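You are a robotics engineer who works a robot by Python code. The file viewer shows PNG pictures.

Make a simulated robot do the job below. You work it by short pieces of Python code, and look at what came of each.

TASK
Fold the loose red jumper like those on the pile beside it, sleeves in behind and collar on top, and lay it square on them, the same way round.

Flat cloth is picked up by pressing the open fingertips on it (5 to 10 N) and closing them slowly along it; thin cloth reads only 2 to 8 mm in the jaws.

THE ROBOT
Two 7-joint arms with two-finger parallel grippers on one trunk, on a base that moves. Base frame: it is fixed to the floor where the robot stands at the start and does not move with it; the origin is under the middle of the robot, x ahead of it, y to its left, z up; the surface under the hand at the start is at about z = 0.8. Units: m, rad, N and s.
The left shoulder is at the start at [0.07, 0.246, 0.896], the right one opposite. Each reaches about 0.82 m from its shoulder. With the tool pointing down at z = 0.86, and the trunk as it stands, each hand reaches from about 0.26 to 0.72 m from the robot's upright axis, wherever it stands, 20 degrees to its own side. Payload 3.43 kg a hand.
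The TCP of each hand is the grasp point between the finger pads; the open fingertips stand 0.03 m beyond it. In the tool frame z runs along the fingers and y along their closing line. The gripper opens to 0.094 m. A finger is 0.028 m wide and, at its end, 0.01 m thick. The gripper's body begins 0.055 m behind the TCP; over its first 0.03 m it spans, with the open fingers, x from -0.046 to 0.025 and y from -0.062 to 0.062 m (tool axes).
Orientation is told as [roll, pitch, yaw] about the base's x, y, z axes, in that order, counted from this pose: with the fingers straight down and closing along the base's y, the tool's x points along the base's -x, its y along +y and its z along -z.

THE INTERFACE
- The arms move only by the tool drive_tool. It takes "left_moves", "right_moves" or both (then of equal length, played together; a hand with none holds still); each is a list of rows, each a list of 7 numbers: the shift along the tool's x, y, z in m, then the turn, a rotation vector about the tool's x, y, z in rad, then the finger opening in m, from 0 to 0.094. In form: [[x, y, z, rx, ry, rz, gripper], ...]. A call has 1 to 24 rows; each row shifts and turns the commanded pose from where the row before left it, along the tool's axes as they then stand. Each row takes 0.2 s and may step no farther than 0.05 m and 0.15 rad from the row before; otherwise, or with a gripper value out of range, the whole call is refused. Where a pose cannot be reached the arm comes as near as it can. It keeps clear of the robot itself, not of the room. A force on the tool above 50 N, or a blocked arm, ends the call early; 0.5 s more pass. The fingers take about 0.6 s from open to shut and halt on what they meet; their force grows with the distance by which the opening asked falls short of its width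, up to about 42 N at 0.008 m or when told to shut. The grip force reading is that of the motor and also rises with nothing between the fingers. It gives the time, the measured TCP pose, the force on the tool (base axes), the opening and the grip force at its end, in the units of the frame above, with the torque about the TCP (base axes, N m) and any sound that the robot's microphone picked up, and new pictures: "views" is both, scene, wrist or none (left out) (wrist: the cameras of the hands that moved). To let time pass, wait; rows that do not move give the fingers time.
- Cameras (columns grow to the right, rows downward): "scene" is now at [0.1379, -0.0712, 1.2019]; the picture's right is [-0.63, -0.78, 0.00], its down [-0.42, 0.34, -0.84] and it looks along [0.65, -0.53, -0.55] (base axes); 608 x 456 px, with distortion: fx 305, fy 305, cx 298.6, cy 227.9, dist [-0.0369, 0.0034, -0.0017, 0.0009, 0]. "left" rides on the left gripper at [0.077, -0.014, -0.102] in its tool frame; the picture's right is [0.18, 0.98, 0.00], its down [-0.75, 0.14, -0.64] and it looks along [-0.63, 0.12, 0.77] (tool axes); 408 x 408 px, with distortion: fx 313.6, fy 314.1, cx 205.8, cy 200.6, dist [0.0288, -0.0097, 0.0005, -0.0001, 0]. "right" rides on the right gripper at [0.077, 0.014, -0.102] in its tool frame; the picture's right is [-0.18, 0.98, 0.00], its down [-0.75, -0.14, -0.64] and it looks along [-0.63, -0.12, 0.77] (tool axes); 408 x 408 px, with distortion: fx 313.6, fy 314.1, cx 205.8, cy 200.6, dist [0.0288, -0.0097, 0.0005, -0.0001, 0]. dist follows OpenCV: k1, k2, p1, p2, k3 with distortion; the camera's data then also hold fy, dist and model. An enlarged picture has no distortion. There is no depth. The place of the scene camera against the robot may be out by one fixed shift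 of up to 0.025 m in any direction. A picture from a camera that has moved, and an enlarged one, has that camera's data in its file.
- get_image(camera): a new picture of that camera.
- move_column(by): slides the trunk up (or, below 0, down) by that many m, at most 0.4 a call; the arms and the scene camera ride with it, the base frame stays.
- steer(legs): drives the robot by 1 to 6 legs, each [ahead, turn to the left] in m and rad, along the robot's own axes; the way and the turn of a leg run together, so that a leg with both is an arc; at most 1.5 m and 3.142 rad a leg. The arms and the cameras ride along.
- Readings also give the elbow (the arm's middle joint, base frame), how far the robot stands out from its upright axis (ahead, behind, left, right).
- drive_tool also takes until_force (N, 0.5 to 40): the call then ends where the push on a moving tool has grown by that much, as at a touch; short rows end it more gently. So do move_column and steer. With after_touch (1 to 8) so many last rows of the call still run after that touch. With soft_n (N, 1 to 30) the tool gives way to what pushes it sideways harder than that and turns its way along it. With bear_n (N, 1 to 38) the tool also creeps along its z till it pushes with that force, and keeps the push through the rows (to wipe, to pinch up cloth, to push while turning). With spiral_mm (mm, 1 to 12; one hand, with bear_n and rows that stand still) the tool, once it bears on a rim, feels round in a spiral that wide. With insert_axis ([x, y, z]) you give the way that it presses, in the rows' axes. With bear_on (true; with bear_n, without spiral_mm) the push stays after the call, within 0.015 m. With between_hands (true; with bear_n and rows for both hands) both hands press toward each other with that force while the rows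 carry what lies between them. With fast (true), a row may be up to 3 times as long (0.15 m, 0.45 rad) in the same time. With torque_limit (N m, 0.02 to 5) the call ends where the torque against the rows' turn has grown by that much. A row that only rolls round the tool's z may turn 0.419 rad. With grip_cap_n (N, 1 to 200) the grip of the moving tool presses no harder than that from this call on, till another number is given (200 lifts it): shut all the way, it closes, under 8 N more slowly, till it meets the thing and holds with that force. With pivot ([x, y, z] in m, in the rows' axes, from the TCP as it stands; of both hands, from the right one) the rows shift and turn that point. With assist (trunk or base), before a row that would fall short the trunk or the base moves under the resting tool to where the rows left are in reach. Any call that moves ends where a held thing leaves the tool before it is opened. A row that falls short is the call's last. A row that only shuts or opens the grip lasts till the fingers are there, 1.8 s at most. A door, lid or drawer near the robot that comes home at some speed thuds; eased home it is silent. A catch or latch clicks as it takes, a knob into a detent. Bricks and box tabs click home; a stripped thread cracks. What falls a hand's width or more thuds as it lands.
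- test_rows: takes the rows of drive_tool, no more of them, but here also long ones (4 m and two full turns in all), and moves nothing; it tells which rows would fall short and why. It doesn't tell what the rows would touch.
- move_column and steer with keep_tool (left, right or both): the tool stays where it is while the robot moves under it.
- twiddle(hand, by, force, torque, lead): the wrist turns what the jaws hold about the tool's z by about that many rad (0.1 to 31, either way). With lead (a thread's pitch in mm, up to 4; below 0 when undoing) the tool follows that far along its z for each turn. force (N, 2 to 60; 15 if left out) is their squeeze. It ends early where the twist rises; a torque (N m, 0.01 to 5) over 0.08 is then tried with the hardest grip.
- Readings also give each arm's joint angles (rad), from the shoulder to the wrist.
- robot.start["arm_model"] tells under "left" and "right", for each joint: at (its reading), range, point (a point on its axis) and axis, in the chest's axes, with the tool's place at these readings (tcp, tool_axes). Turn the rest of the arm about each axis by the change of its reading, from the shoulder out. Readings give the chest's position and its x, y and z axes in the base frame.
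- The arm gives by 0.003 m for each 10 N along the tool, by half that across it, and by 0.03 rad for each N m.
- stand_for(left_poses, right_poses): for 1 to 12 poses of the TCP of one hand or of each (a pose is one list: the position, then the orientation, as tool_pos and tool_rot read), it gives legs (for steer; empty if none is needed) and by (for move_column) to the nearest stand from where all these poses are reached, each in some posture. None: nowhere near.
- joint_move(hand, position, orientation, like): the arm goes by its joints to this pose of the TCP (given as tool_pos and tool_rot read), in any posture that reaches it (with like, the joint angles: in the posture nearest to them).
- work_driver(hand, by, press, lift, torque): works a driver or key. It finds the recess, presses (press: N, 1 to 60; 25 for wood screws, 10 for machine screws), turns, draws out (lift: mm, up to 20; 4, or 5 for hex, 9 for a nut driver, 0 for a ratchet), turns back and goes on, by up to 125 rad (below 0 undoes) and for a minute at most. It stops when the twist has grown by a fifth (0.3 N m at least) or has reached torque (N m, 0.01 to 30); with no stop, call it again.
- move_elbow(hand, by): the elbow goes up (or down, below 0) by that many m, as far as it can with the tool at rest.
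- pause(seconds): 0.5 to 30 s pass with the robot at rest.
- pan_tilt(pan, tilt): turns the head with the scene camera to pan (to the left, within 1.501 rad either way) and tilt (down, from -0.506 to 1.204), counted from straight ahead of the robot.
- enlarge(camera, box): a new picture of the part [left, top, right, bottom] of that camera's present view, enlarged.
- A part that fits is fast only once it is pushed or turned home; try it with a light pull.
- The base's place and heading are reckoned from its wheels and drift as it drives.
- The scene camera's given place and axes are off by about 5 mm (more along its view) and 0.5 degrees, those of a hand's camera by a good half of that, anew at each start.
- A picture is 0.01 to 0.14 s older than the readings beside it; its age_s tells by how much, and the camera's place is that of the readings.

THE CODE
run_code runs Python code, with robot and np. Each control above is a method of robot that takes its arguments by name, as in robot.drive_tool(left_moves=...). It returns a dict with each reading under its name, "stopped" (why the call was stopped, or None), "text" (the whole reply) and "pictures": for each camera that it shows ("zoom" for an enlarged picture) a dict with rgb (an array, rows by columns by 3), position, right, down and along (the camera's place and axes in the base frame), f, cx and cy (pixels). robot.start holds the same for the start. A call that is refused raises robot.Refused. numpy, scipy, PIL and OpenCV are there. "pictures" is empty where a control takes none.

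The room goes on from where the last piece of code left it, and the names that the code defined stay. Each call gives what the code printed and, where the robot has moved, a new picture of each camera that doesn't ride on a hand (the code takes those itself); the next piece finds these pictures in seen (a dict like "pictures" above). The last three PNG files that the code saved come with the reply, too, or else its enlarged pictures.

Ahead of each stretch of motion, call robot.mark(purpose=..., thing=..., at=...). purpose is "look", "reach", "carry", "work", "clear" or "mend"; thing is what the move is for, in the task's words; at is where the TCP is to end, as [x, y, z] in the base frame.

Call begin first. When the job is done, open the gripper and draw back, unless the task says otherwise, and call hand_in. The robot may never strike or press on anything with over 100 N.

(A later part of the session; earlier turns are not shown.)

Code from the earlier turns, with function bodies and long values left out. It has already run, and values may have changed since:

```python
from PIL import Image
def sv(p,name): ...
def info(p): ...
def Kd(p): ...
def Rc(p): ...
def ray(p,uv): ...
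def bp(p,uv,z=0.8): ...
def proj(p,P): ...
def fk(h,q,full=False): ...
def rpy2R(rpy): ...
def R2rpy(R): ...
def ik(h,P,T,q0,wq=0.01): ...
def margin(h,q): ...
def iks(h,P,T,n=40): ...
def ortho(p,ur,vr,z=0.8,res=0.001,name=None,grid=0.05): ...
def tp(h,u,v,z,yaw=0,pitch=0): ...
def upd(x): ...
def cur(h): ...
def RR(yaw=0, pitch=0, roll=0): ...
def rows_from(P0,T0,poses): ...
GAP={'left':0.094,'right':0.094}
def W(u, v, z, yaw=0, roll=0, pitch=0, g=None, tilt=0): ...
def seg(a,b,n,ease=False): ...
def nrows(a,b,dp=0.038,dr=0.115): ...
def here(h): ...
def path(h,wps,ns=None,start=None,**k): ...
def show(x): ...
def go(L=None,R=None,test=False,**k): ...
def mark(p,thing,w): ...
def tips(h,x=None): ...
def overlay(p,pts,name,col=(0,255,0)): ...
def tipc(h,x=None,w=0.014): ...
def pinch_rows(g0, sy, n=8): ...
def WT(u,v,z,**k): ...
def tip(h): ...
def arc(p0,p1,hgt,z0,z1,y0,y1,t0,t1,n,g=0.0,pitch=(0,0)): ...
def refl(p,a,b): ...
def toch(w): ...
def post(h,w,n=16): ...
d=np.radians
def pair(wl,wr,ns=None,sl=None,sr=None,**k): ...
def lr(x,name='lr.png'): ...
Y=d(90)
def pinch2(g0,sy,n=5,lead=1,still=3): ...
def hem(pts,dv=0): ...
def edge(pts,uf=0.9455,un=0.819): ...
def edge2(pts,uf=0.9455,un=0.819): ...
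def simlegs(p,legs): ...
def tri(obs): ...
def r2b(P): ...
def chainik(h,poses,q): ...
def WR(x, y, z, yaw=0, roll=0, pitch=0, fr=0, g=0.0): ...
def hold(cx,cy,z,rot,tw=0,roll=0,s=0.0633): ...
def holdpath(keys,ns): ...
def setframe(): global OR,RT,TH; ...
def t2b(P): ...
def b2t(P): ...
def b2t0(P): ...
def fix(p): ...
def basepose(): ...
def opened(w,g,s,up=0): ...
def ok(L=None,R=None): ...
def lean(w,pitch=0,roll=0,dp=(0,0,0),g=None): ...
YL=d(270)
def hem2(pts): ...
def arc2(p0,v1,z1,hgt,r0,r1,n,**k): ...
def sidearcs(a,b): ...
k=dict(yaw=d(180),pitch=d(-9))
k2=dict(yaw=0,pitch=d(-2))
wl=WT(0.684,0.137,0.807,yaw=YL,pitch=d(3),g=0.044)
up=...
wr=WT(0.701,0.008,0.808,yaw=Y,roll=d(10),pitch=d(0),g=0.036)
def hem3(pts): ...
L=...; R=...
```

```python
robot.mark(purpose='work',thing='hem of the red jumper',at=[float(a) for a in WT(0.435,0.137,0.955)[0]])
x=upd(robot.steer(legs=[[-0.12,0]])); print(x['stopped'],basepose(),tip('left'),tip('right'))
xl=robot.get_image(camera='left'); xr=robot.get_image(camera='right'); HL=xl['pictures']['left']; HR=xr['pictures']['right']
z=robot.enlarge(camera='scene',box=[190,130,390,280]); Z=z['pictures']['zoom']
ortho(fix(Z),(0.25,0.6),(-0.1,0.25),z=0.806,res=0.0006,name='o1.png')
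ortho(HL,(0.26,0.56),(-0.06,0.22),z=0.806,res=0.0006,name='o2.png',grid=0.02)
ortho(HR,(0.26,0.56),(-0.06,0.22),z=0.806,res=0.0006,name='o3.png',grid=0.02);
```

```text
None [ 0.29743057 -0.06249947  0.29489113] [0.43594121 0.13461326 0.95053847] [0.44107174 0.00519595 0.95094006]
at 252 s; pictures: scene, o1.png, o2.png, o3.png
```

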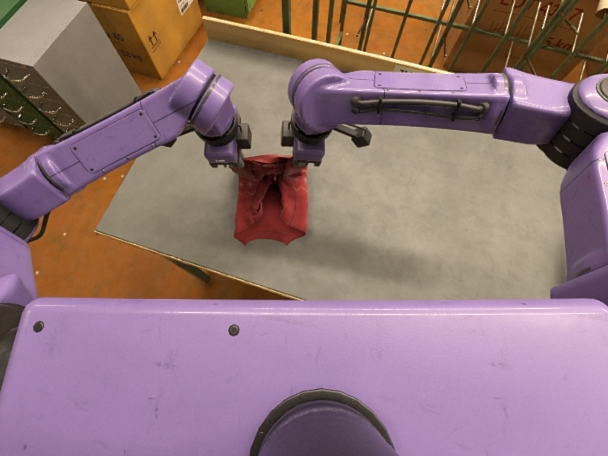

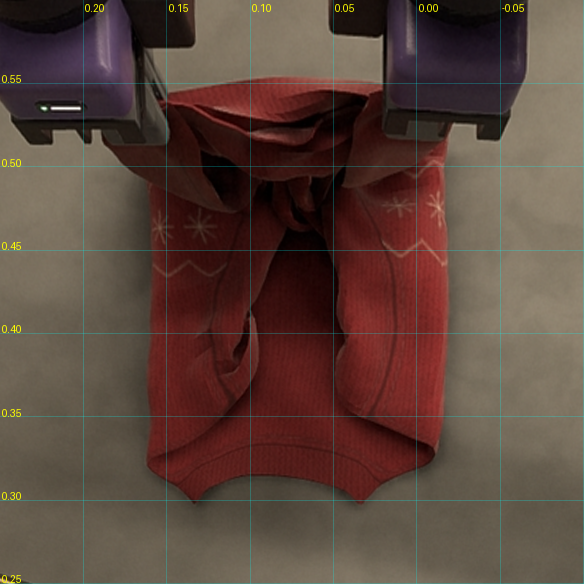

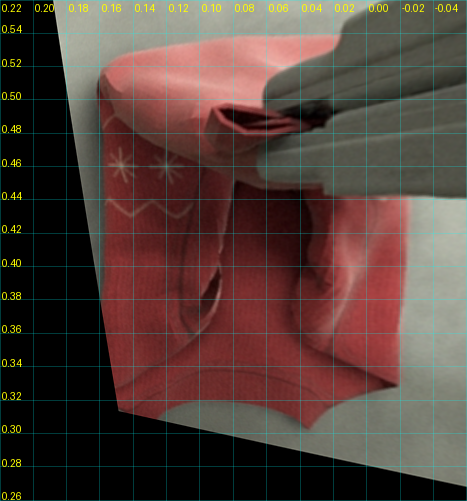

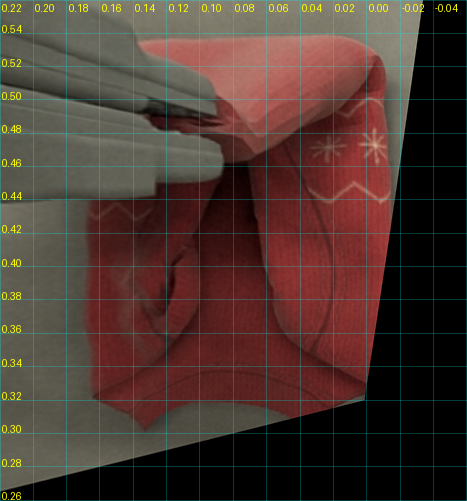

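```python
def hem3(pts):
    return [WT(u+dl,0.135,z,yaw=YL,roll=d(-2),pitch=d(p),g=g) for u,z,dl,p,g in pts],[WT(u,0.006,z,yaw=Y,roll=d(5),pitch=d(p),g=g) for u,z,dl,p,g in pts]
dn=[(0.408,0.938,-0.003,-14,0),(0.379,0.916,0,-18,0),(0.355,0.889,0.002,-22,0),(0.338,0.858,0.004,-26,0),(0.329,0.829,0.005,-30,0)]
rel=[(0.334,0.831,0.005,-26,0.024),(0.289,0.827,0.003,-12,0.024),(0.285,0.865,0.0,-6,0.03)]
L,R=pair(*hem3(dn+rel),ns=[2,1,2,2,2,3,5,2])
if ok(L,R):
    mark('work','hem of the red jumper',L[8])
    x=go(L[:9],R[:9],views='wrist'); lr(x,'lr0.png')
    mark('clear','hem of the red jumper',L[-1])
    x=go(L[9:],R[9:],views='wrist'); lr(x); HL=x['pictures']['left']; HR=x['pictures']['right']
    z=robot.enlarge(camera='scene',box=[190,150,370,285]); Z=z['pictures']['zoom']; sv(Z,'z1.png')
```

```text
every row is in reach
left uvz [0.3166, 0.1363, 0.8558] rpy [0.525, -0.03, -1.584] F [0.9, -0.6, 0.9] Tq [0.08, 0.16, 0.07] gap 0.0052 10.5 q [0.485, 0.946, 1.735, 2.325, -0.386, 1.616, 2.553]
right uvz [0.3122, 0.0036, 0.856] rpy [-0.529, -0.073, 1.619] F [-0.1, -0.7, 0.9] Tq [0.15, 0.07, 0.11] gap 0.0049 5.7 q [1.23, 0.316, 1.08, 2.079, -2.199, -1.669, 0.981]
t 254.5 chest [0.2413, -0.1804, 1.2483] stopped: None ["left joints allow a turn about the tool's z of: [6.283, -1.047]", "right joints allow a turn about the tool's z of: [2.967, -3.665]"]
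left uvz [0.282, 0.1362, 0.8949] rpy [0.105, -0.037, -1.58] F [0.1, -0.9, -1.0] Tq [0.1, 0.0, 0.03] gap 0.0302 0.1 q [0.611, 0.951, 1.861, 2.379, 0.155, 1.85, 2.323]
right uvz [0.2817, 0.0033, 0.8947] rpy [-0.105, -0.091, 1.577] F [0.4, -0.5, -0.3] Tq [0.12, 0.06, 0.01] gap 0.0299 0.1 q [1.321, 0.396, 1.236, 2.119, -1.689, -1.518, 0.714]
t 257.0 chest [0.241, -0.1804, 1.2502] stopped: None ["left joints allow a turn about the tool's z of: [6.283, -1.396]", "right joints allow a turn about the tool's z of: [2.269, -3.665]"]
at 257 s; pictures: scene, lr0.png, lr.png, z1.png
```

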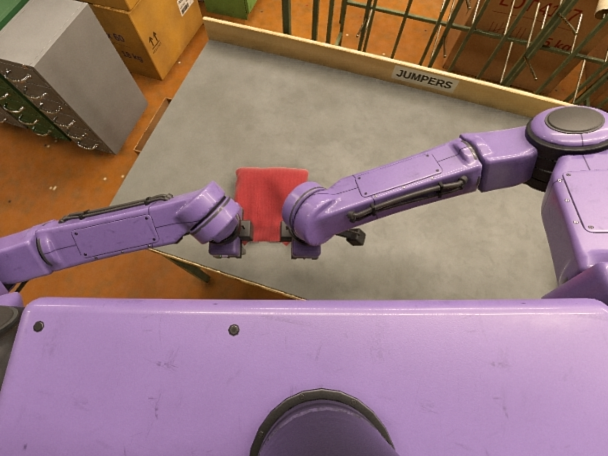

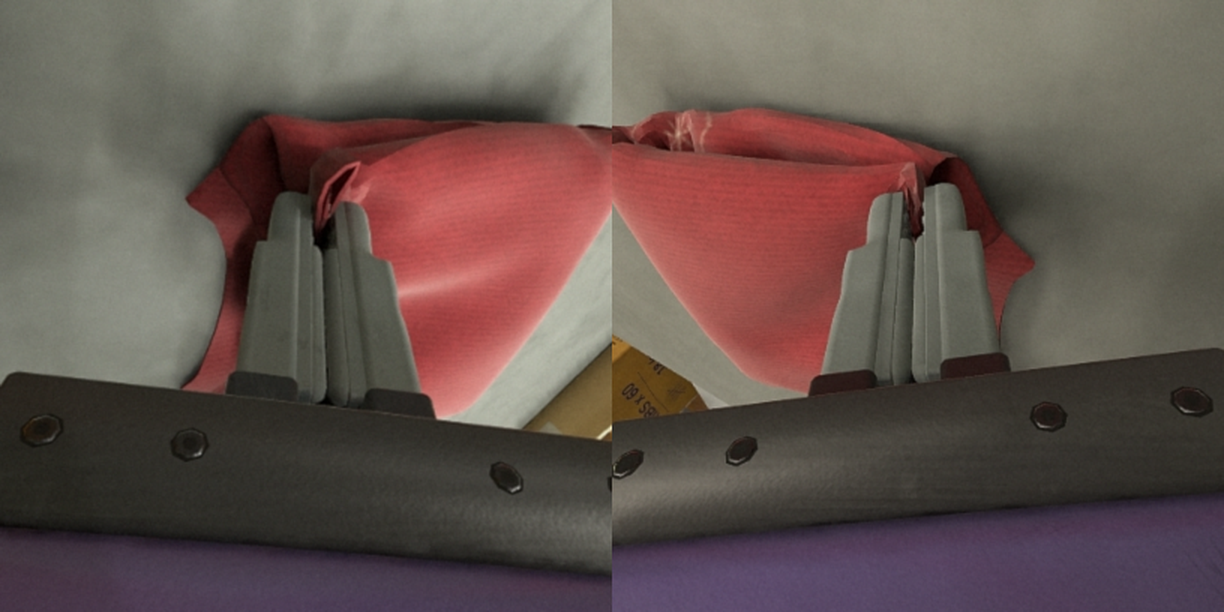

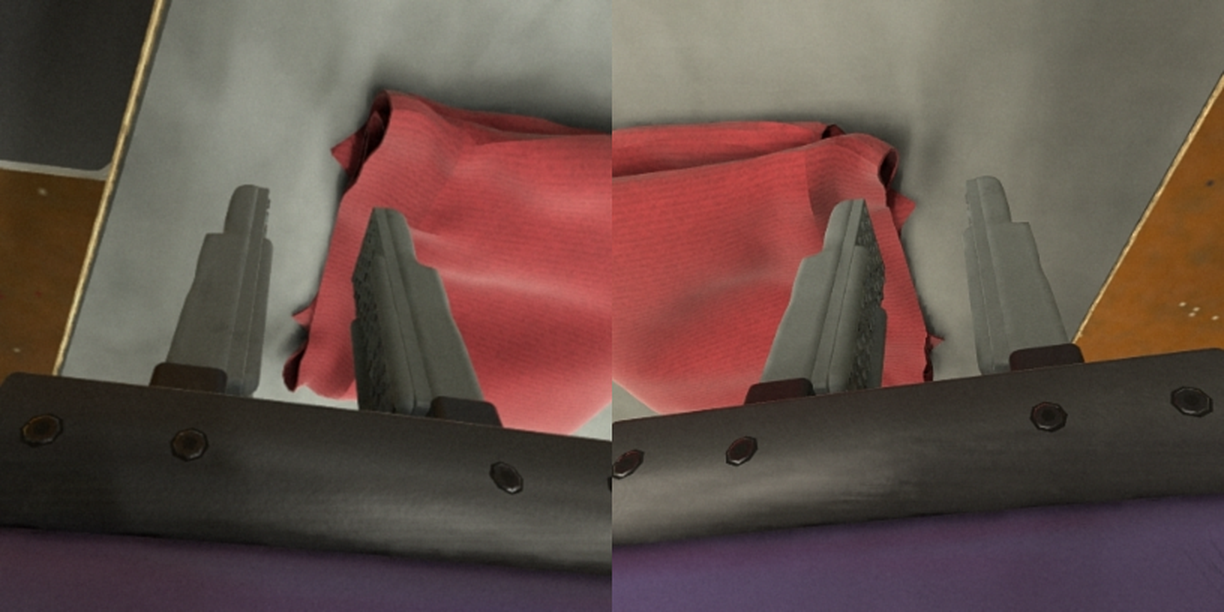

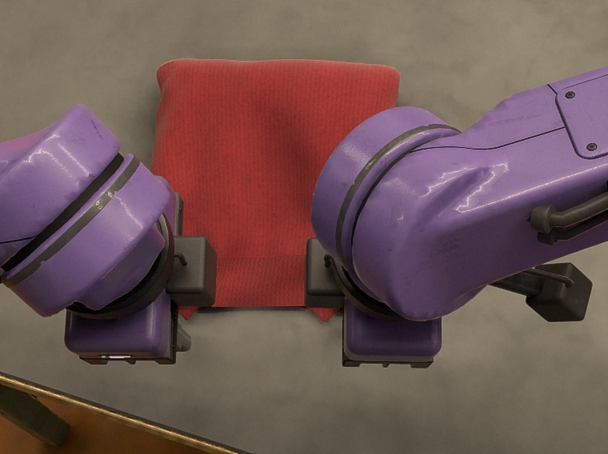

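```python
ortho(fix(Z),(0.25,0.56),(-0.1,0.25),z=0.82,res=0.0006,name='o1.png')
ortho(HL,(0.26,0.46),(0.0,0.22),z=0.812,res=0.0004,name='o2.png',grid=0.02)
ortho(HR,(0.26,0.46),(-0.06,0.16),z=0.812,res=0.0004,name='o3.png',grid=0.02);
```

```text
at 257 s; pictures: o1.png, o2.png, o3.png
```

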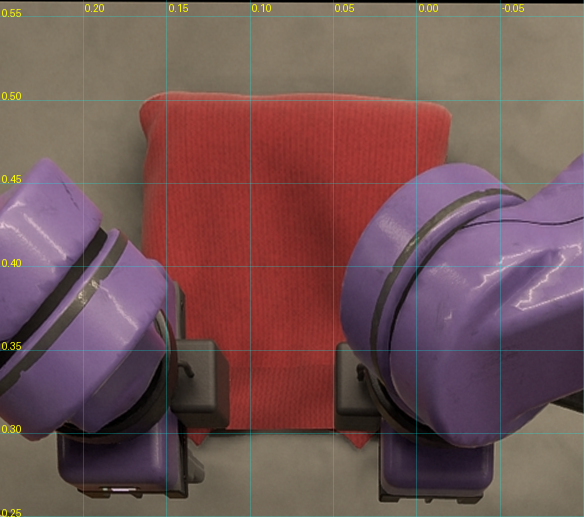

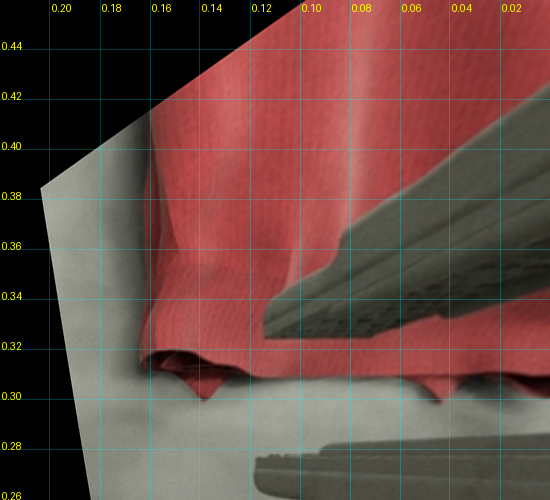

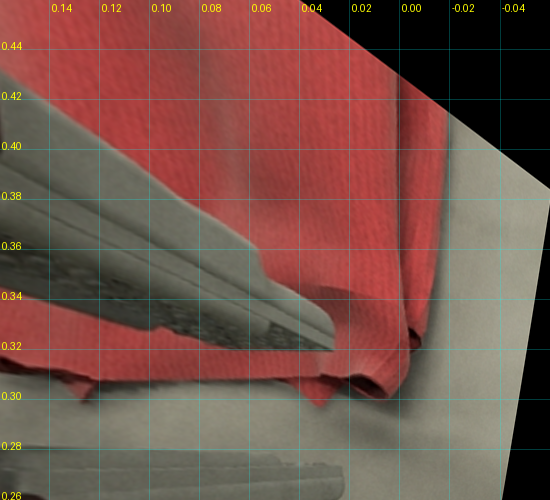

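```python
wl=[WT(0.316,0.145,0.84,yaw=YL,pitch=d(-7),g=0.049),WT(0.320,0.145,0.809,yaw=YL,pitch=d(-7),g=0.049)]
wr=[WT(0.316,0.009,0.84,yaw=Y,pitch=d(-7),g=0.049),WT(0.320,0.009,0.809,yaw=Y,pitch=d(-7),g=0.049)]
L,R=pair(wl,wr,ns=[3,3])
if ok(L,R):
    mark('reach','open end of the folded jumper',wl[-1])
    x=go(L,R,views='wrist'); lr(x,'lr0.png')
    robot.mark(purpose='work',thing='open end of the folded jumper',at=[float(a) for a in WT(0.34,0.145,0.808)[0]])
    x=upd(robot.drive_tool(left_moves=pinch2(0.049,1,n=7),right_moves=pinch2(0.049,-1,n=7),bear_n=8,views='wrist')); GAP['left']=GAP['right']=0; show(x); lr(x,'lr1.png')
    print(tip('left'),tip('right'))
    def end(pts): return [WT(u,0.145,z,yaw=YL,pitch=d(p),g=0) for u,z,p in pts],[WT(u,0.009,z,yaw=Y,pitch=d(p),g=0) for u,z,p in pts]
    L,R=pair(*end([(0.343,0.83,-6),(0.352,0.862,-4),(0.372,0.895,-2)]),ns=[2,2,2])
    if ok(L,R):
        mark('carry','folded red jumper',L[-1])
        x=go(L,R,views='wrist'); lr(x)
```

```text
every row is in reach
left uvz [0.317, 0.1447, 0.839] rpy [0.124, 0.003, -1.572] F [0.3, -1.4, 1.0] Tq [0.17, -0.02, 0.04] gap 0.0491 0.2 q [0.585, 0.883, 1.833, 2.168, 0.133, 1.724, 2.3]
right uvz [0.3162, 0.0088, 0.8391] rpy [-0.12, 0.0, 1.568] F [-0.1, -0.3, 2.0] Tq [0.05, -0.06, 0.02] gap 0.049 0.2 q [1.255, 0.286, 1.187, 1.873, -1.717, -1.491, 0.621]
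t 258.7 chest [0.2411, -0.1803, 1.2492] stopped: None ["left joints allow a turn about the tool's z of: [6.283, -1.396]", "right joints allow a turn about the tool's z of: [2.443, -3.665]"]
left uvz [0.338, 0.1444, 0.8365] rpy [0.127, -0.003, -1.573] F [-1.5, 0.0, 7.4] Tq [0.11, -0.06, 0.03] gap 0.0068 9.4 q [0.609, 0.855, 1.85, 2.1, 0.176, 1.7, 2.267]
right uvz [0.3372, 0.0092, 0.8389] rpy [-0.126, -0.003, 1.57] F [-1.5, 0.1, 7.2] Tq [0.12, 0.0, 0.02] gap 0.0068 15.6 q [1.269, 0.283, 1.196, 1.813, -1.702, -1.454, 0.552]
t 261.7 chest [0.2393, -0.1801, 1.2491] stopped: None ["left joints allow a turn about the tool's z of: [6.283, -1.396]", "right joints allow a turn about the tool's z of: [2.443, -3.491]"]
[0.34180145 0.14433482 0.80674174] [0.34093489 0.00926395 0.80913796]
every row is in reach
left uvz [0.3729, 0.1457, 0.9214] rpy [0.031, 0.003, -1.568] F [-0.1, -2.1, -1.3] Tq [0.26, -0.04, 0.01] gap 0.0061 6.0 q [0.833, 0.846, 1.918, 2.108, 0.384, 1.95, 2.107]
right uvz [0.3737, 0.0085, 0.922] rpy [-0.028, 0.0, 1.57] F [0.4, -1.3, -0.5] Tq [0.2, 0.04, -0.01] gap 0.0047 42.0 q [1.428, 0.321, 1.319, 1.808, -1.346, -1.571, 0.426]
t 263.4 chest [0.2415, -0.1804, 1.2496] stopped: None ["left joints allow a turn about the tool's z of: [5.585, -1.745]", "right joints allow a turn about the tool's z of: [2.618, -3.491]"]
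at 263 s; pictures: scene, lr0.png, lr1.png, lr.png
```

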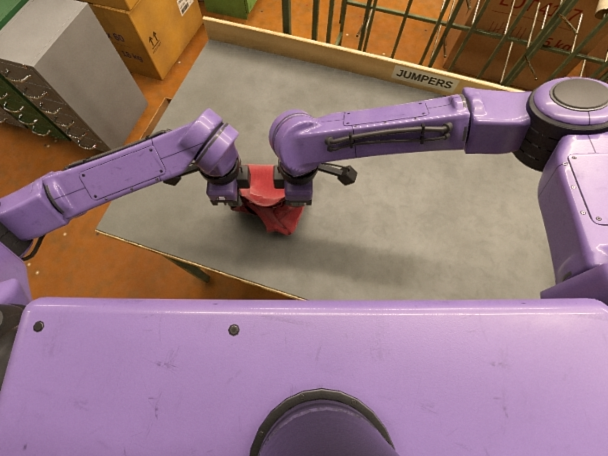

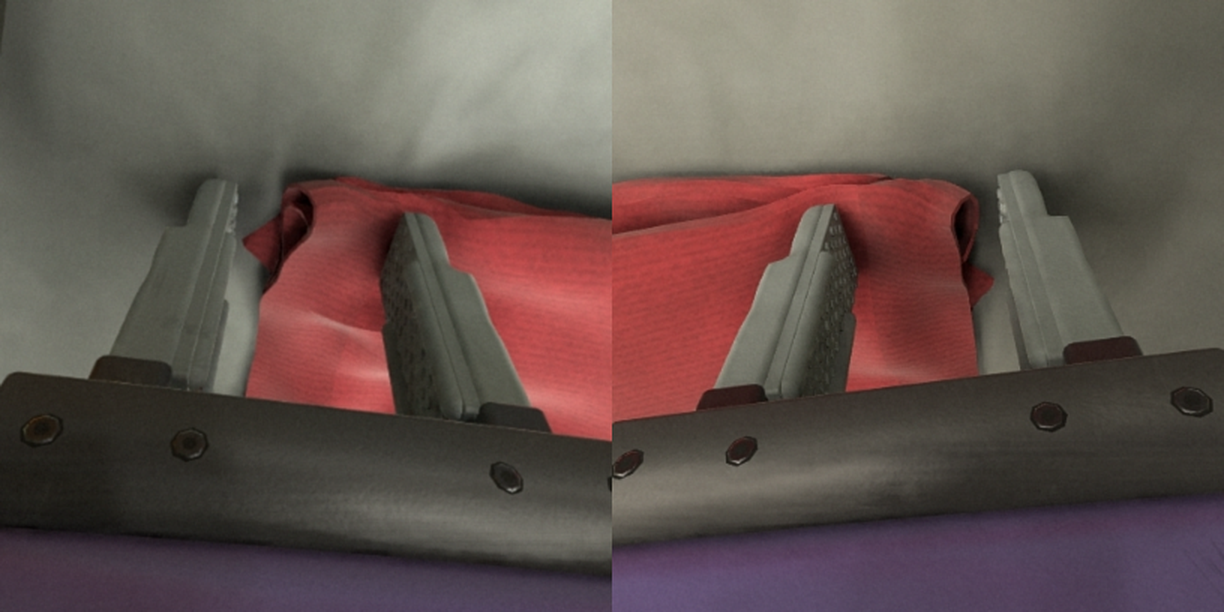

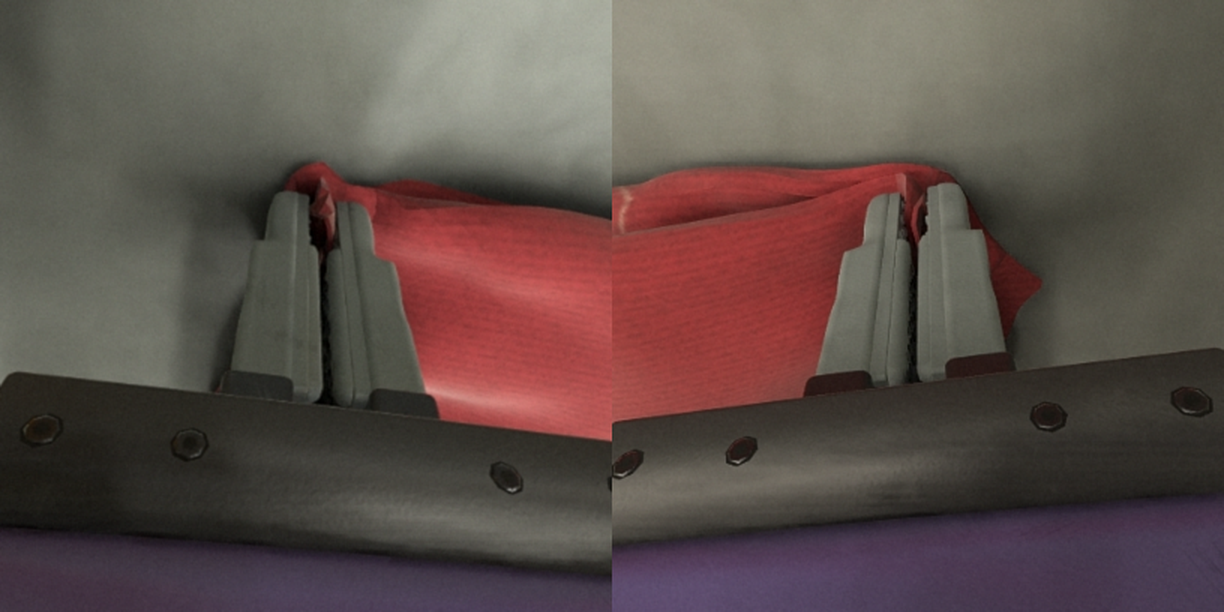

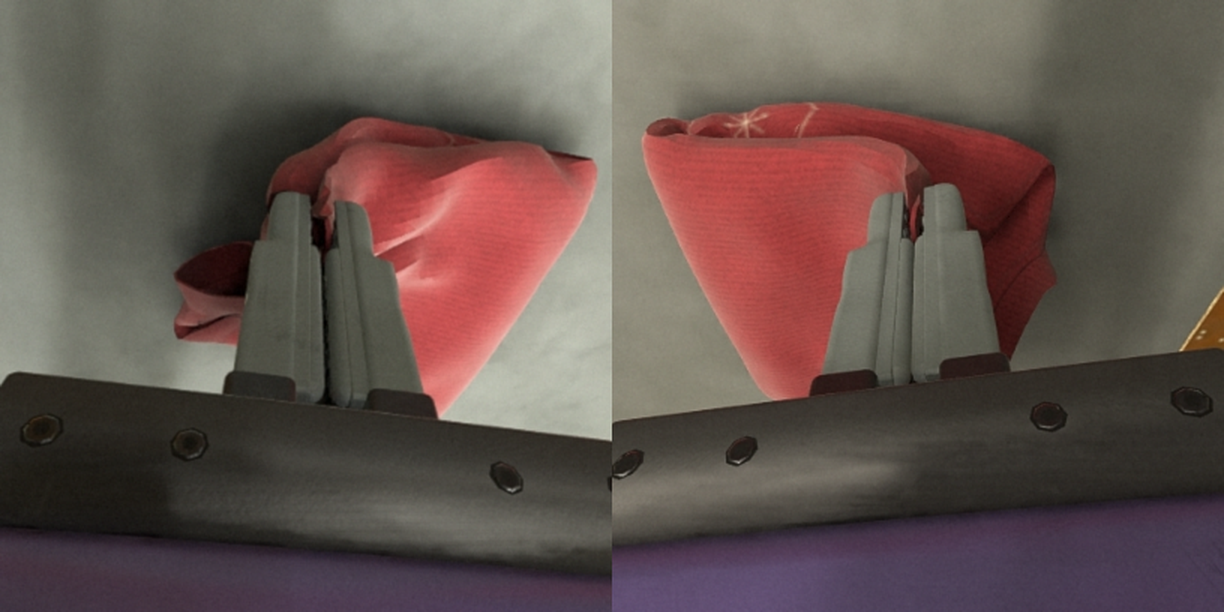

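```python
z=robot.enlarge(camera='scene',box=[215,160,325,243]); Z=z['pictures']['zoom']; sv(Z,'z1.png')
z=robot.enlarge(camera='left',box=[100,60,300,260]); sv(z['pictures']['zoom'],'z2.png')
```

```text
at 264 s; pictures: z1.png, z2.png
```

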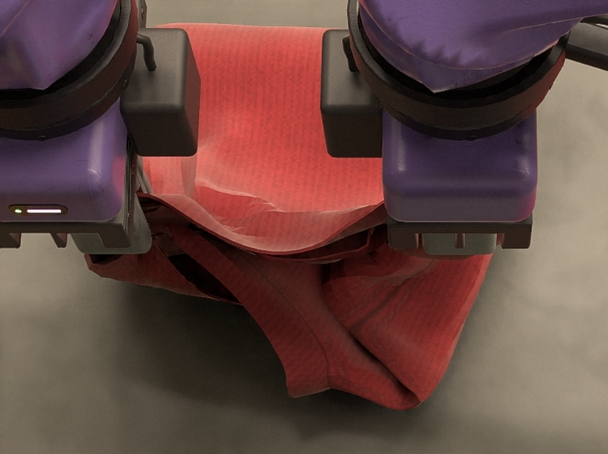

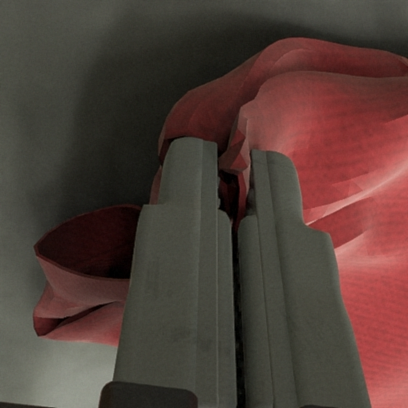

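```python
L,R=pair(*end([(0.352,0.862,-4),(0.342,0.832,-6),(0.338,0.816,-7)]),ns=[2,2,2])
R+=path('right',[WT(0.326,0.009,0.818,yaw=Y,pitch=d(-7),g=0.03),WT(0.305,0.0,0.86,yaw=Y,pitch=d(-10),g=0.05)],ns=[2,3],start=R[-1])
if ok(L,R):
    mark('mend','right shoulder corner of the folded jumper',R[-1])
    x=go(L,R,views='wrist'); lr(x); HL=x['pictures']['left']; HR=x['pictures']['right']
    z=robot.enlarge(camera='scene',box=[210,160,340,258]); Z=z['pictures']['zoom']; sv(Z,'z1.png')
    ortho(HR,(0.26,0.46),(-0.06,0.16),z=0.808,res=0.0004,name='o3.png',grid=0.02);
```

```text
every row is in reach
left uvz [0.3344, 0.1448, 0.8465] rpy [0.119, 0.004, -1.568] F [-0.1, -1.2, 0.8] Tq [0.13, -0.06, 0.05] gap 0.0059 5.8 q [0.637, 0.869, 1.834, 2.133, 0.183, 1.731, 2.279]
right uvz [0.2999, 0.0001, 0.889] rpy [-0.18, 0.0, 1.566] F [0.5, -1.1, -0.2] Tq [0.17, 0.08, 0.02] gap 0.0499 0.1 q [1.381, 0.318, 1.18, 2.059, -1.669, -1.58, 0.78]
t 266.7 chest [0.241, -0.1803, 1.2496] stopped: None ["left joints allow a turn about the tool's z of: [6.283, -1.396]", "right joints allow a turn about the tool's z of: [2.269, -3.665]"]
at 267 s; pictures: scene, lr.png, z1.png, o3.png
```

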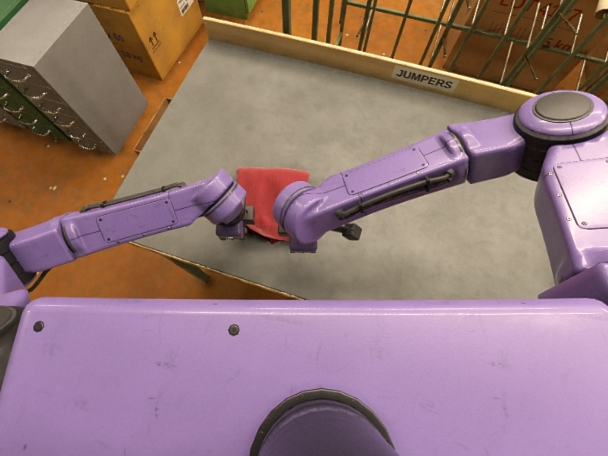

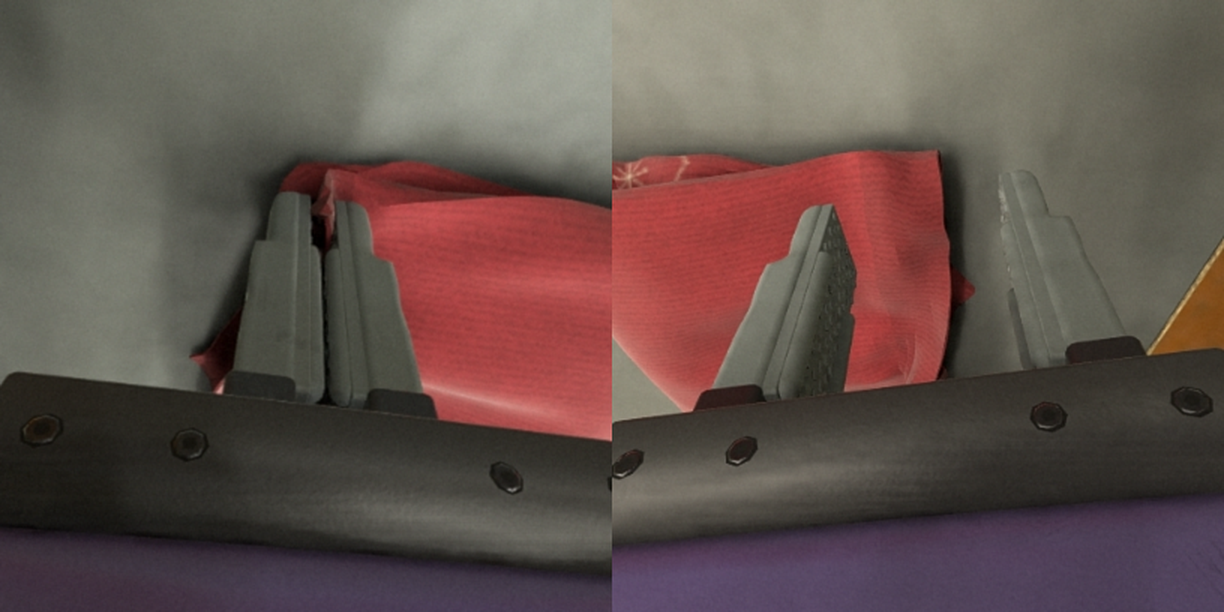

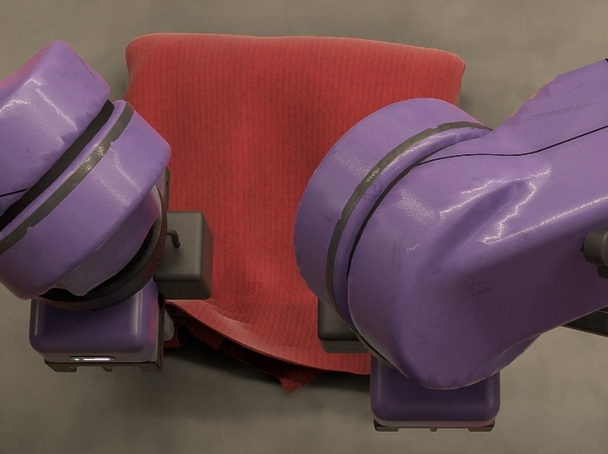

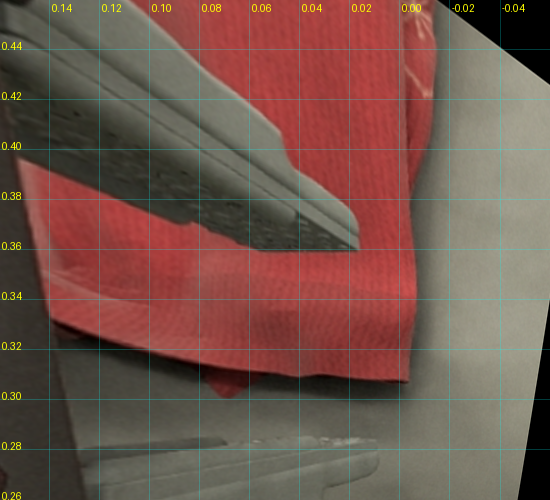

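```python
wl=WT(0.338,0.146,0.819,yaw=YL,pitch=d(-5),roll=d(-20),g=0)
wr=[WT(0.297,0.055,0.835,yaw=Y,pitch=d(8),roll=d(2),g=0.0),WT(0.2995,0.067,0.8085,yaw=Y,pitch=d(10),roll=d(0),g=0.0)]
L=path('left',[wl],ns=[4]); R=path('right',wr,ns=[5,3])
if ok(L,R):
    mark('mend','right shoulder corner of the folded jumper',wr[-1])
    x=go(L,R,views='wrist'); lr(x); HR=x['pictures']['right']
    z=robot.enlarge(camera='right',box=[120,60,300,240]); sv(z['pictures']['zoom'],'z2.png')
```

```text
every row is in reach
left uvz [0.3355, 0.1562, 0.847] rpy [0.098, -0.349, -1.603] F [-0.4, -1.1, -0.9] Tq [0.1, -0.09, 0.09] gap 0.0061 5.5 q [0.407, 1.058, 2.084, 2.14, 0.635, 1.23, 2.182]
right uvz [0.304, 0.0669, 0.8381] rpy [0.18, 0.002, 1.572] F [0.7, 0.4, 0.5] Tq [-0.03, 0.05, 0.01] gap 0.0 32.5 q [1.201, 0.099, 1.281, 1.569, -1.33, -1.51, 0.391]
t 268.9 chest [0.2411, -0.1804, 1.2499] stopped: None ["left joints allow a turn about the tool's z of: [2.967, -1.047]", "right joints allow a turn about the tool's z of: [3.142, -3.316]"]
at 269 s; pictures: scene, lr.png, z2.png
```

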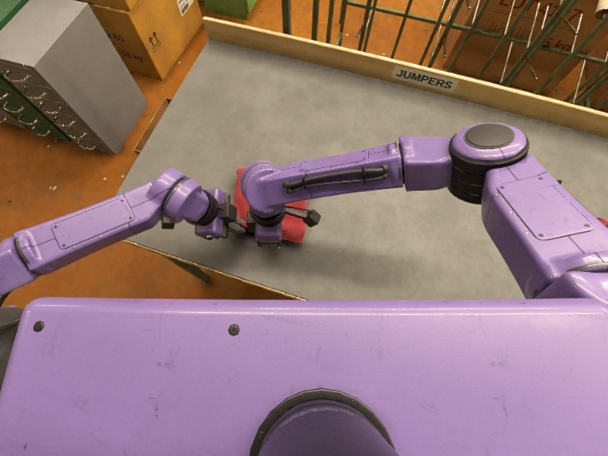

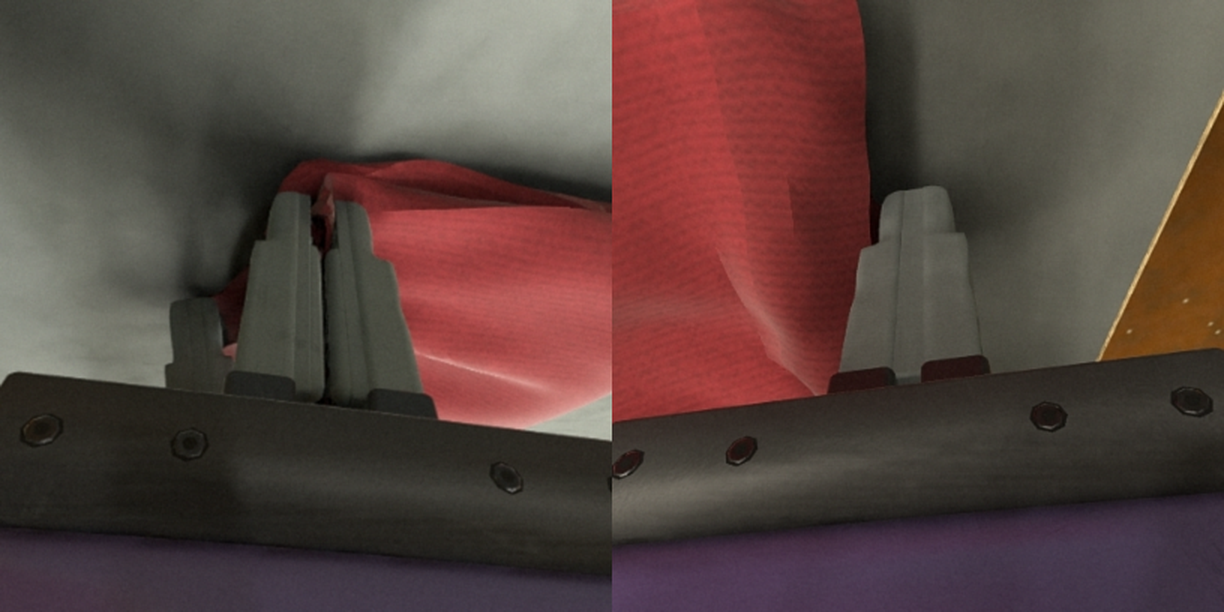

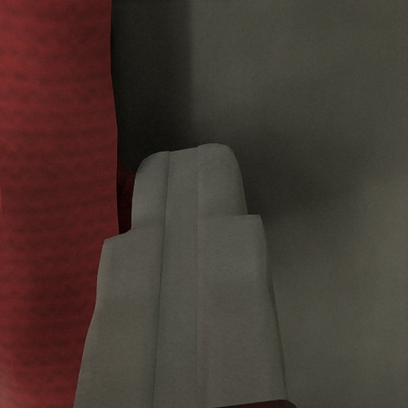

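```python
rows=[[0,-0.002,0.001,0,0,0,0.0],[0,-0.001,0.001,0,0,0,0.0],[0.0005,0,0,0,0,0,0.0],[0.0005,0,0,0,0,0,0.0]]+[[0.005,0.0006,0,0,0,0,0.0]]*7
robot.mark(purpose='mend',thing='right shoulder corner of the folded jumper',at=[float(a) for a in WT(0.298,0.031,0.805)[0]])
x=upd(robot.drive_tool(right_moves=rows,bear_n=5,views='wrist')); show(x); print(tip('right'))
R=path('right',[lean(here('right'),dp=(-0.003,0,0.015)),WT(0.305,0.005,0.855,yaw=Y,pitch=d(-12),g=0.05)],ns=[1,4])
if ok(R=R):
    x=go(R=R,views='wrist'); HR=x['pictures']['right']; Image.fromarray(HR['rgb']).resize((816,816),Image.LANCZOS).save('r.png')
    z=robot.enlarge(camera='scene',box=[210,160,340,258]); Z=z['pictures']['zoom']; sv(Z,'z1.png')
    ortho(HR,(0.26,0.46),(-0.06,0.16),z=0.808,res=0.0004,name='o3.png',grid=0.02);
```

```text
left uvz [0.3352, 0.1563, 0.847] rpy [0.098, -0.349, -1.603] F [-0.6, -1.4, -1.1] Tq [0.06, -0.09, 0.08] gap 0.0061 6.2 q [0.407, 1.058, 2.084, 2.14, 0.635, 1.23, 2.182]
right uvz [0.3015, 0.0322, 0.8343] rpy [0.176, -0.002, 1.572] F [1.4, 1.8, 4.4] Tq [0.04, 0.07, 0.01] gap 0.0 32.6 q [1.225, 0.209, 1.244, 1.677, -1.363, -1.463, 0.375]
t 271.7 chest [0.2409, -0.18, 1.2499] stopped: None ["right joints allow a turn about the tool's z of: [3.142, -3.316]"]
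[0.29621417 0.03228608 0.8047635 ]
every row is in reach
left uvz [0.3355, 0.1563, 0.8468] rpy [0.098, -0.349, -1.603] F [-0.3, -1.2, -1.0] Tq [0.09, -0.1, 0.07] gap 0.0059 5.3 q [0.405, 1.058, 2.084, 2.138, 0.635, 1.229, 2.182]
right uvz [0.2992, 0.0039, 0.8829] rpy [-0.209, 0.002, 1.57] F [0.1, -0.6, -0.1] Tq [0.09, 0.02, 0.02] gap 0.0506 0.1 q [1.405, 0.278, 1.133, 2.049, -1.707, -1.546, 0.813]
t 273.3 chest [0.2413, -0.1804, 1.2508] stopped: None ["right joints allow a turn about the tool's z of: [2.269, -3.84]"]
at 274 s; pictures: scene, r.png, z1.png, o3.png
```

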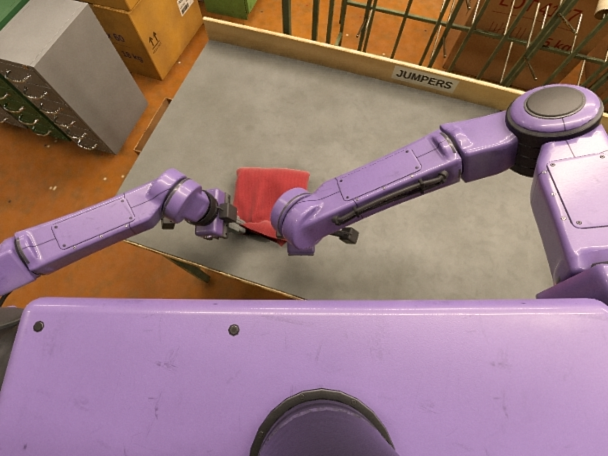

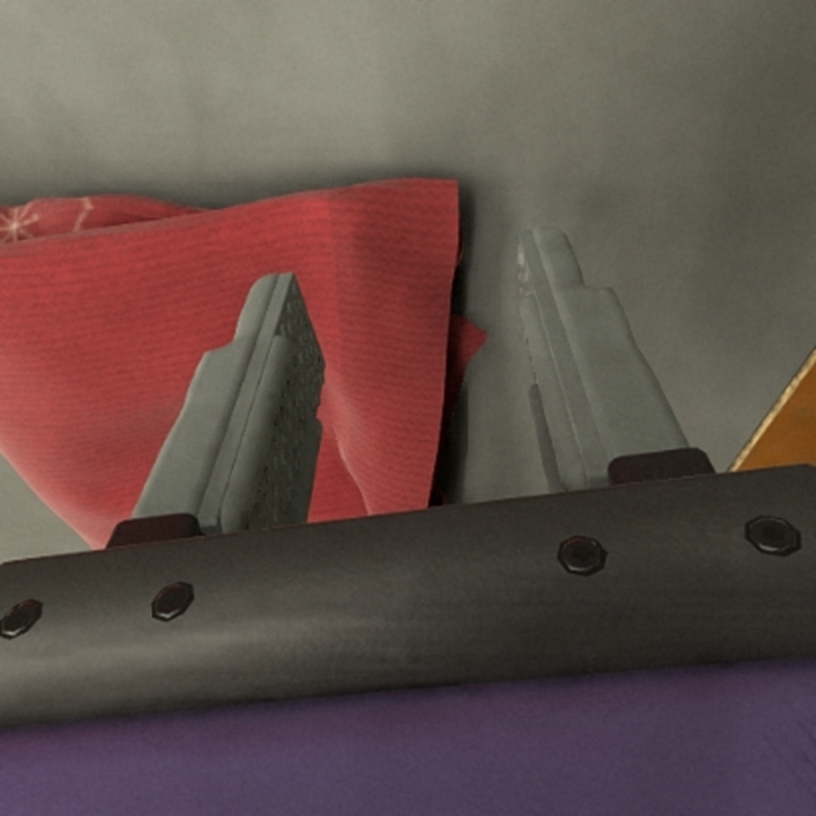

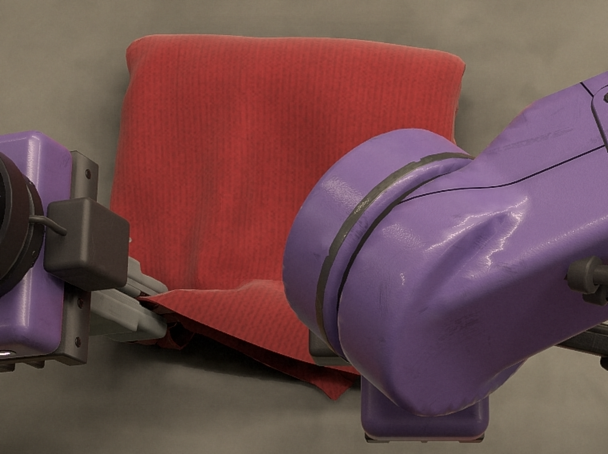

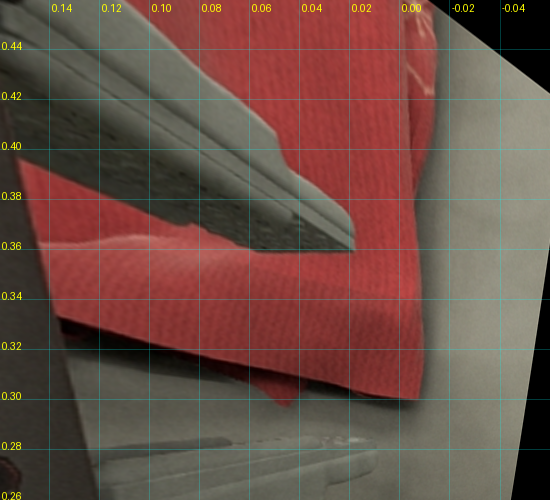

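```python
def scoop(ui,zi,v,yaw,g0,dz=0.0095,cap=27,n=7,roll=0):
    gs=list(np.linspace(g0,0.014,n+1))+[0.007]
    ps=[]
    for g in gs:
        s=g+0.01; th=min(np.arcsin(min(dz/s,1)),d(cap))
        ps.append(WT(ui-s/2*np.cos(th),v,zi-s/2*np.sin(th),yaw=yaw,pitch=-th,roll=d(roll),g=g))
    return ps
def scooprows(ps):
    # poses lead the jaws by most of a row, as the arm follows later than the fingers
    gs=[p[2] for p in ps[:-1]]+[0.0]
    mid=[seg(a,b,10)[6] for a,b in zip(ps[:-1],ps[1:])]+[ps[-1]]
    seq=[ps[0],ps[0]]+[(m[0],m[1],g) for m,g in zip(mid,gs)]+[(ps[-1][0],ps[-1][1],0.0)]*2
    return rows_from(ps[0][0],ps[0][1],seq)
PS=scoop(0.345,0.811,0.021,Y,0.046)
R=path('right',[PS[0]],ns=[4]); L=path('left',[WT(0.338,0.145,0.817,yaw=YL,pitch=d(-12),roll=d(-5),g=0)],ns=[4])
if ok(L,R+PS):
    mark('mend','right shoulder corner of the folded jumper',PS[-1])
    x=go(L,R,views='wrist'); sv(x['pictures']['right'],'r0.png')
    x=upd(robot.drive_tool(right_moves=scooprows(PS),bear_n=8,views='wrist')); GAP['right']=0; show(x); print(tip('right'))
    Image.fromarray(x['pictures']['right']['rgb']).resize((816,816),Image.LANCZOS).save('r.png')
```

```text
every row is in reach
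left uvz [0.3314, 0.1475, 0.8468] rpy [0.208, -0.087, -1.591] F [0.0, -1.1, 0.2] Tq [0.12, -0.03, 0.08] gap 0.0059 5.7 q [0.515, 0.946, 1.913, 2.199, 0.161, 1.559, 2.325]
right uvz [0.312, 0.0208, 0.8369] rpy [-0.171, 0.007, 1.57] F [0.0, -1.1, 2.4] Tq [0.07, 0.01, 0.02] gap 0.0475 0.1 q [1.299, 0.211, 1.124, 1.859, -1.751, -1.466, 0.703]
t 275.0 chest [0.2407, -0.1802, 1.2499] stopped: None ["left joints allow a turn about the tool's z of: [6.283, -1.222]", "right joints allow a turn about the tool's z of: [2.443, -3.665]"]
left uvz [0.3312, 0.1474, 0.8471] rpy [0.208, -0.089, -1.591] F [0.1, -1.0, 0.0] Tq [0.11, -0.03, 0.08] gap 0.0059 5.2 q [0.515, 0.946, 1.915, 2.201, 0.161, 1.559, 2.325]
right uvz [0.3219, 0.0212, 0.8356] rpy [-0.468, 0.003, 1.575] F [-2.3, -1.5, 8.2] Tq [0.21, 0.01, 0.1] gap 0.0038 42.4 q [1.309, 0.143, 1.014, 1.909, -2.025, -1.597, 0.995]
t 277.9 chest [0.2403, -0.1803, 1.2499] stopped: None ["right joints allow a turn about the tool's z of: [2.967, -4.189]"]
[0.33540771 0.02117242 0.80882595]
at 278 s; pictures: scene, r0.png, r.png
```

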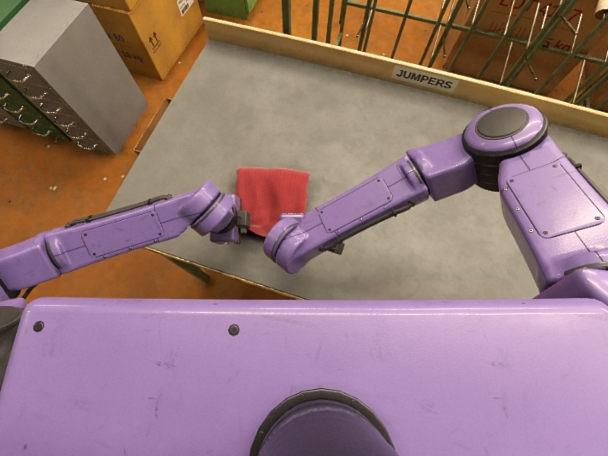

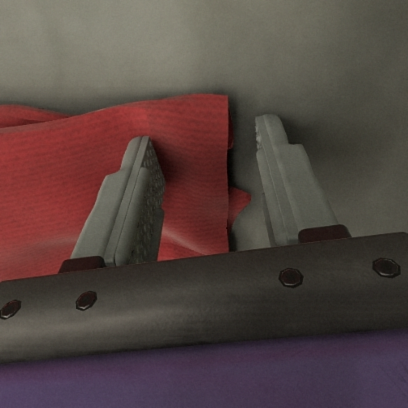

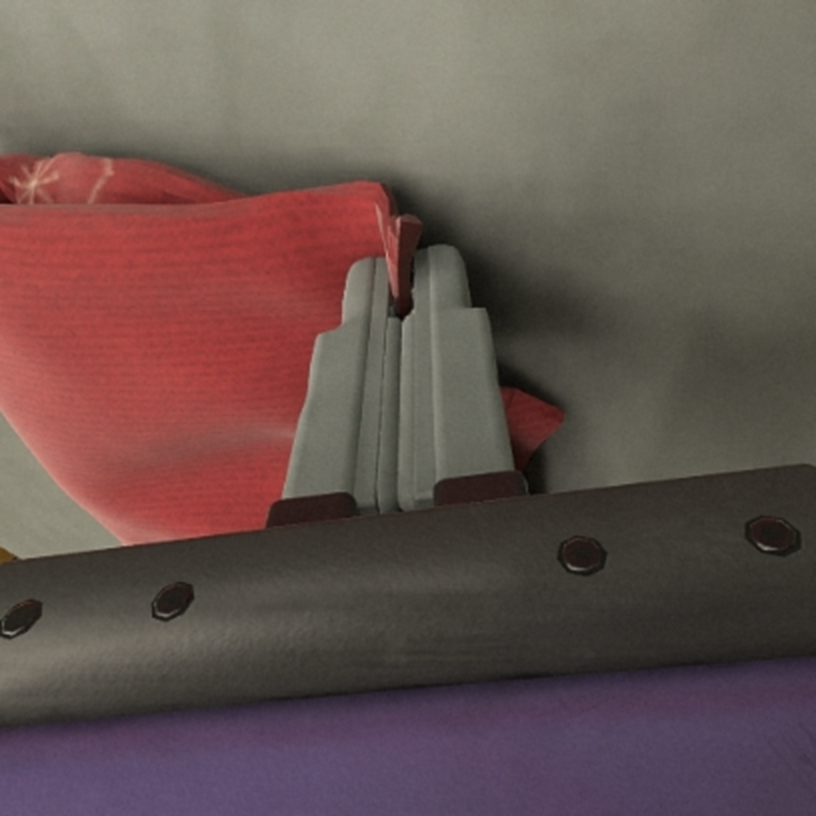

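```python
R=path('right',[WT(0.338,0.021,0.828,yaw=Y,pitch=d(-18),g=0),WT(0.352,0.022,0.855,yaw=Y,pitch=d(0),g=0)],ns=[2,4])
if ok(R=R):
    mark('mend','right shoulder corner of the folded jumper',R[-1])
    x=go(R=R,views='wrist'); HR=x['pictures']['right']; Image.fromarray(HR['rgb']).resize((816,816),Image.LANCZOS).save('r.png')
    z=robot.enlarge(camera='scene',box=[220,180,320,255]); Z=z['pictures']['zoom']; sv(Z,'z1.png')
    ortho(HR,(0.26,0.46),(-0.06,0.16),z=0.806,res=0.0004,name='o3.png',grid=0.02);
```

```text
every row is in reach
left uvz [0.3319, 0.1476, 0.8468] rpy [0.208, -0.089, -1.591] F [0.1, -0.7, 0.3] Tq [0.07, 0.0, 0.06] gap 0.0059 5.8 q [0.515, 0.946, 1.915, 2.201, 0.161, 1.559, 2.325]
right uvz [0.3541, 0.0215, 0.8837] rpy [-0.004, -0.004, 1.568] F [0.5, -0.6, -0.2] Tq [0.11, 0.01, -0.01] gap 0.0038 41.3 q [1.389, 0.255, 1.241, 1.761, -1.405, -1.47, 0.431]
t 279.5 chest [0.2414, -0.1804, 1.2499] stopped: None ["right joints allow a turn about the tool's z of: [2.618, -3.491]"]
at 280 s; pictures: scene, r.png, z1.png, o3.png
```

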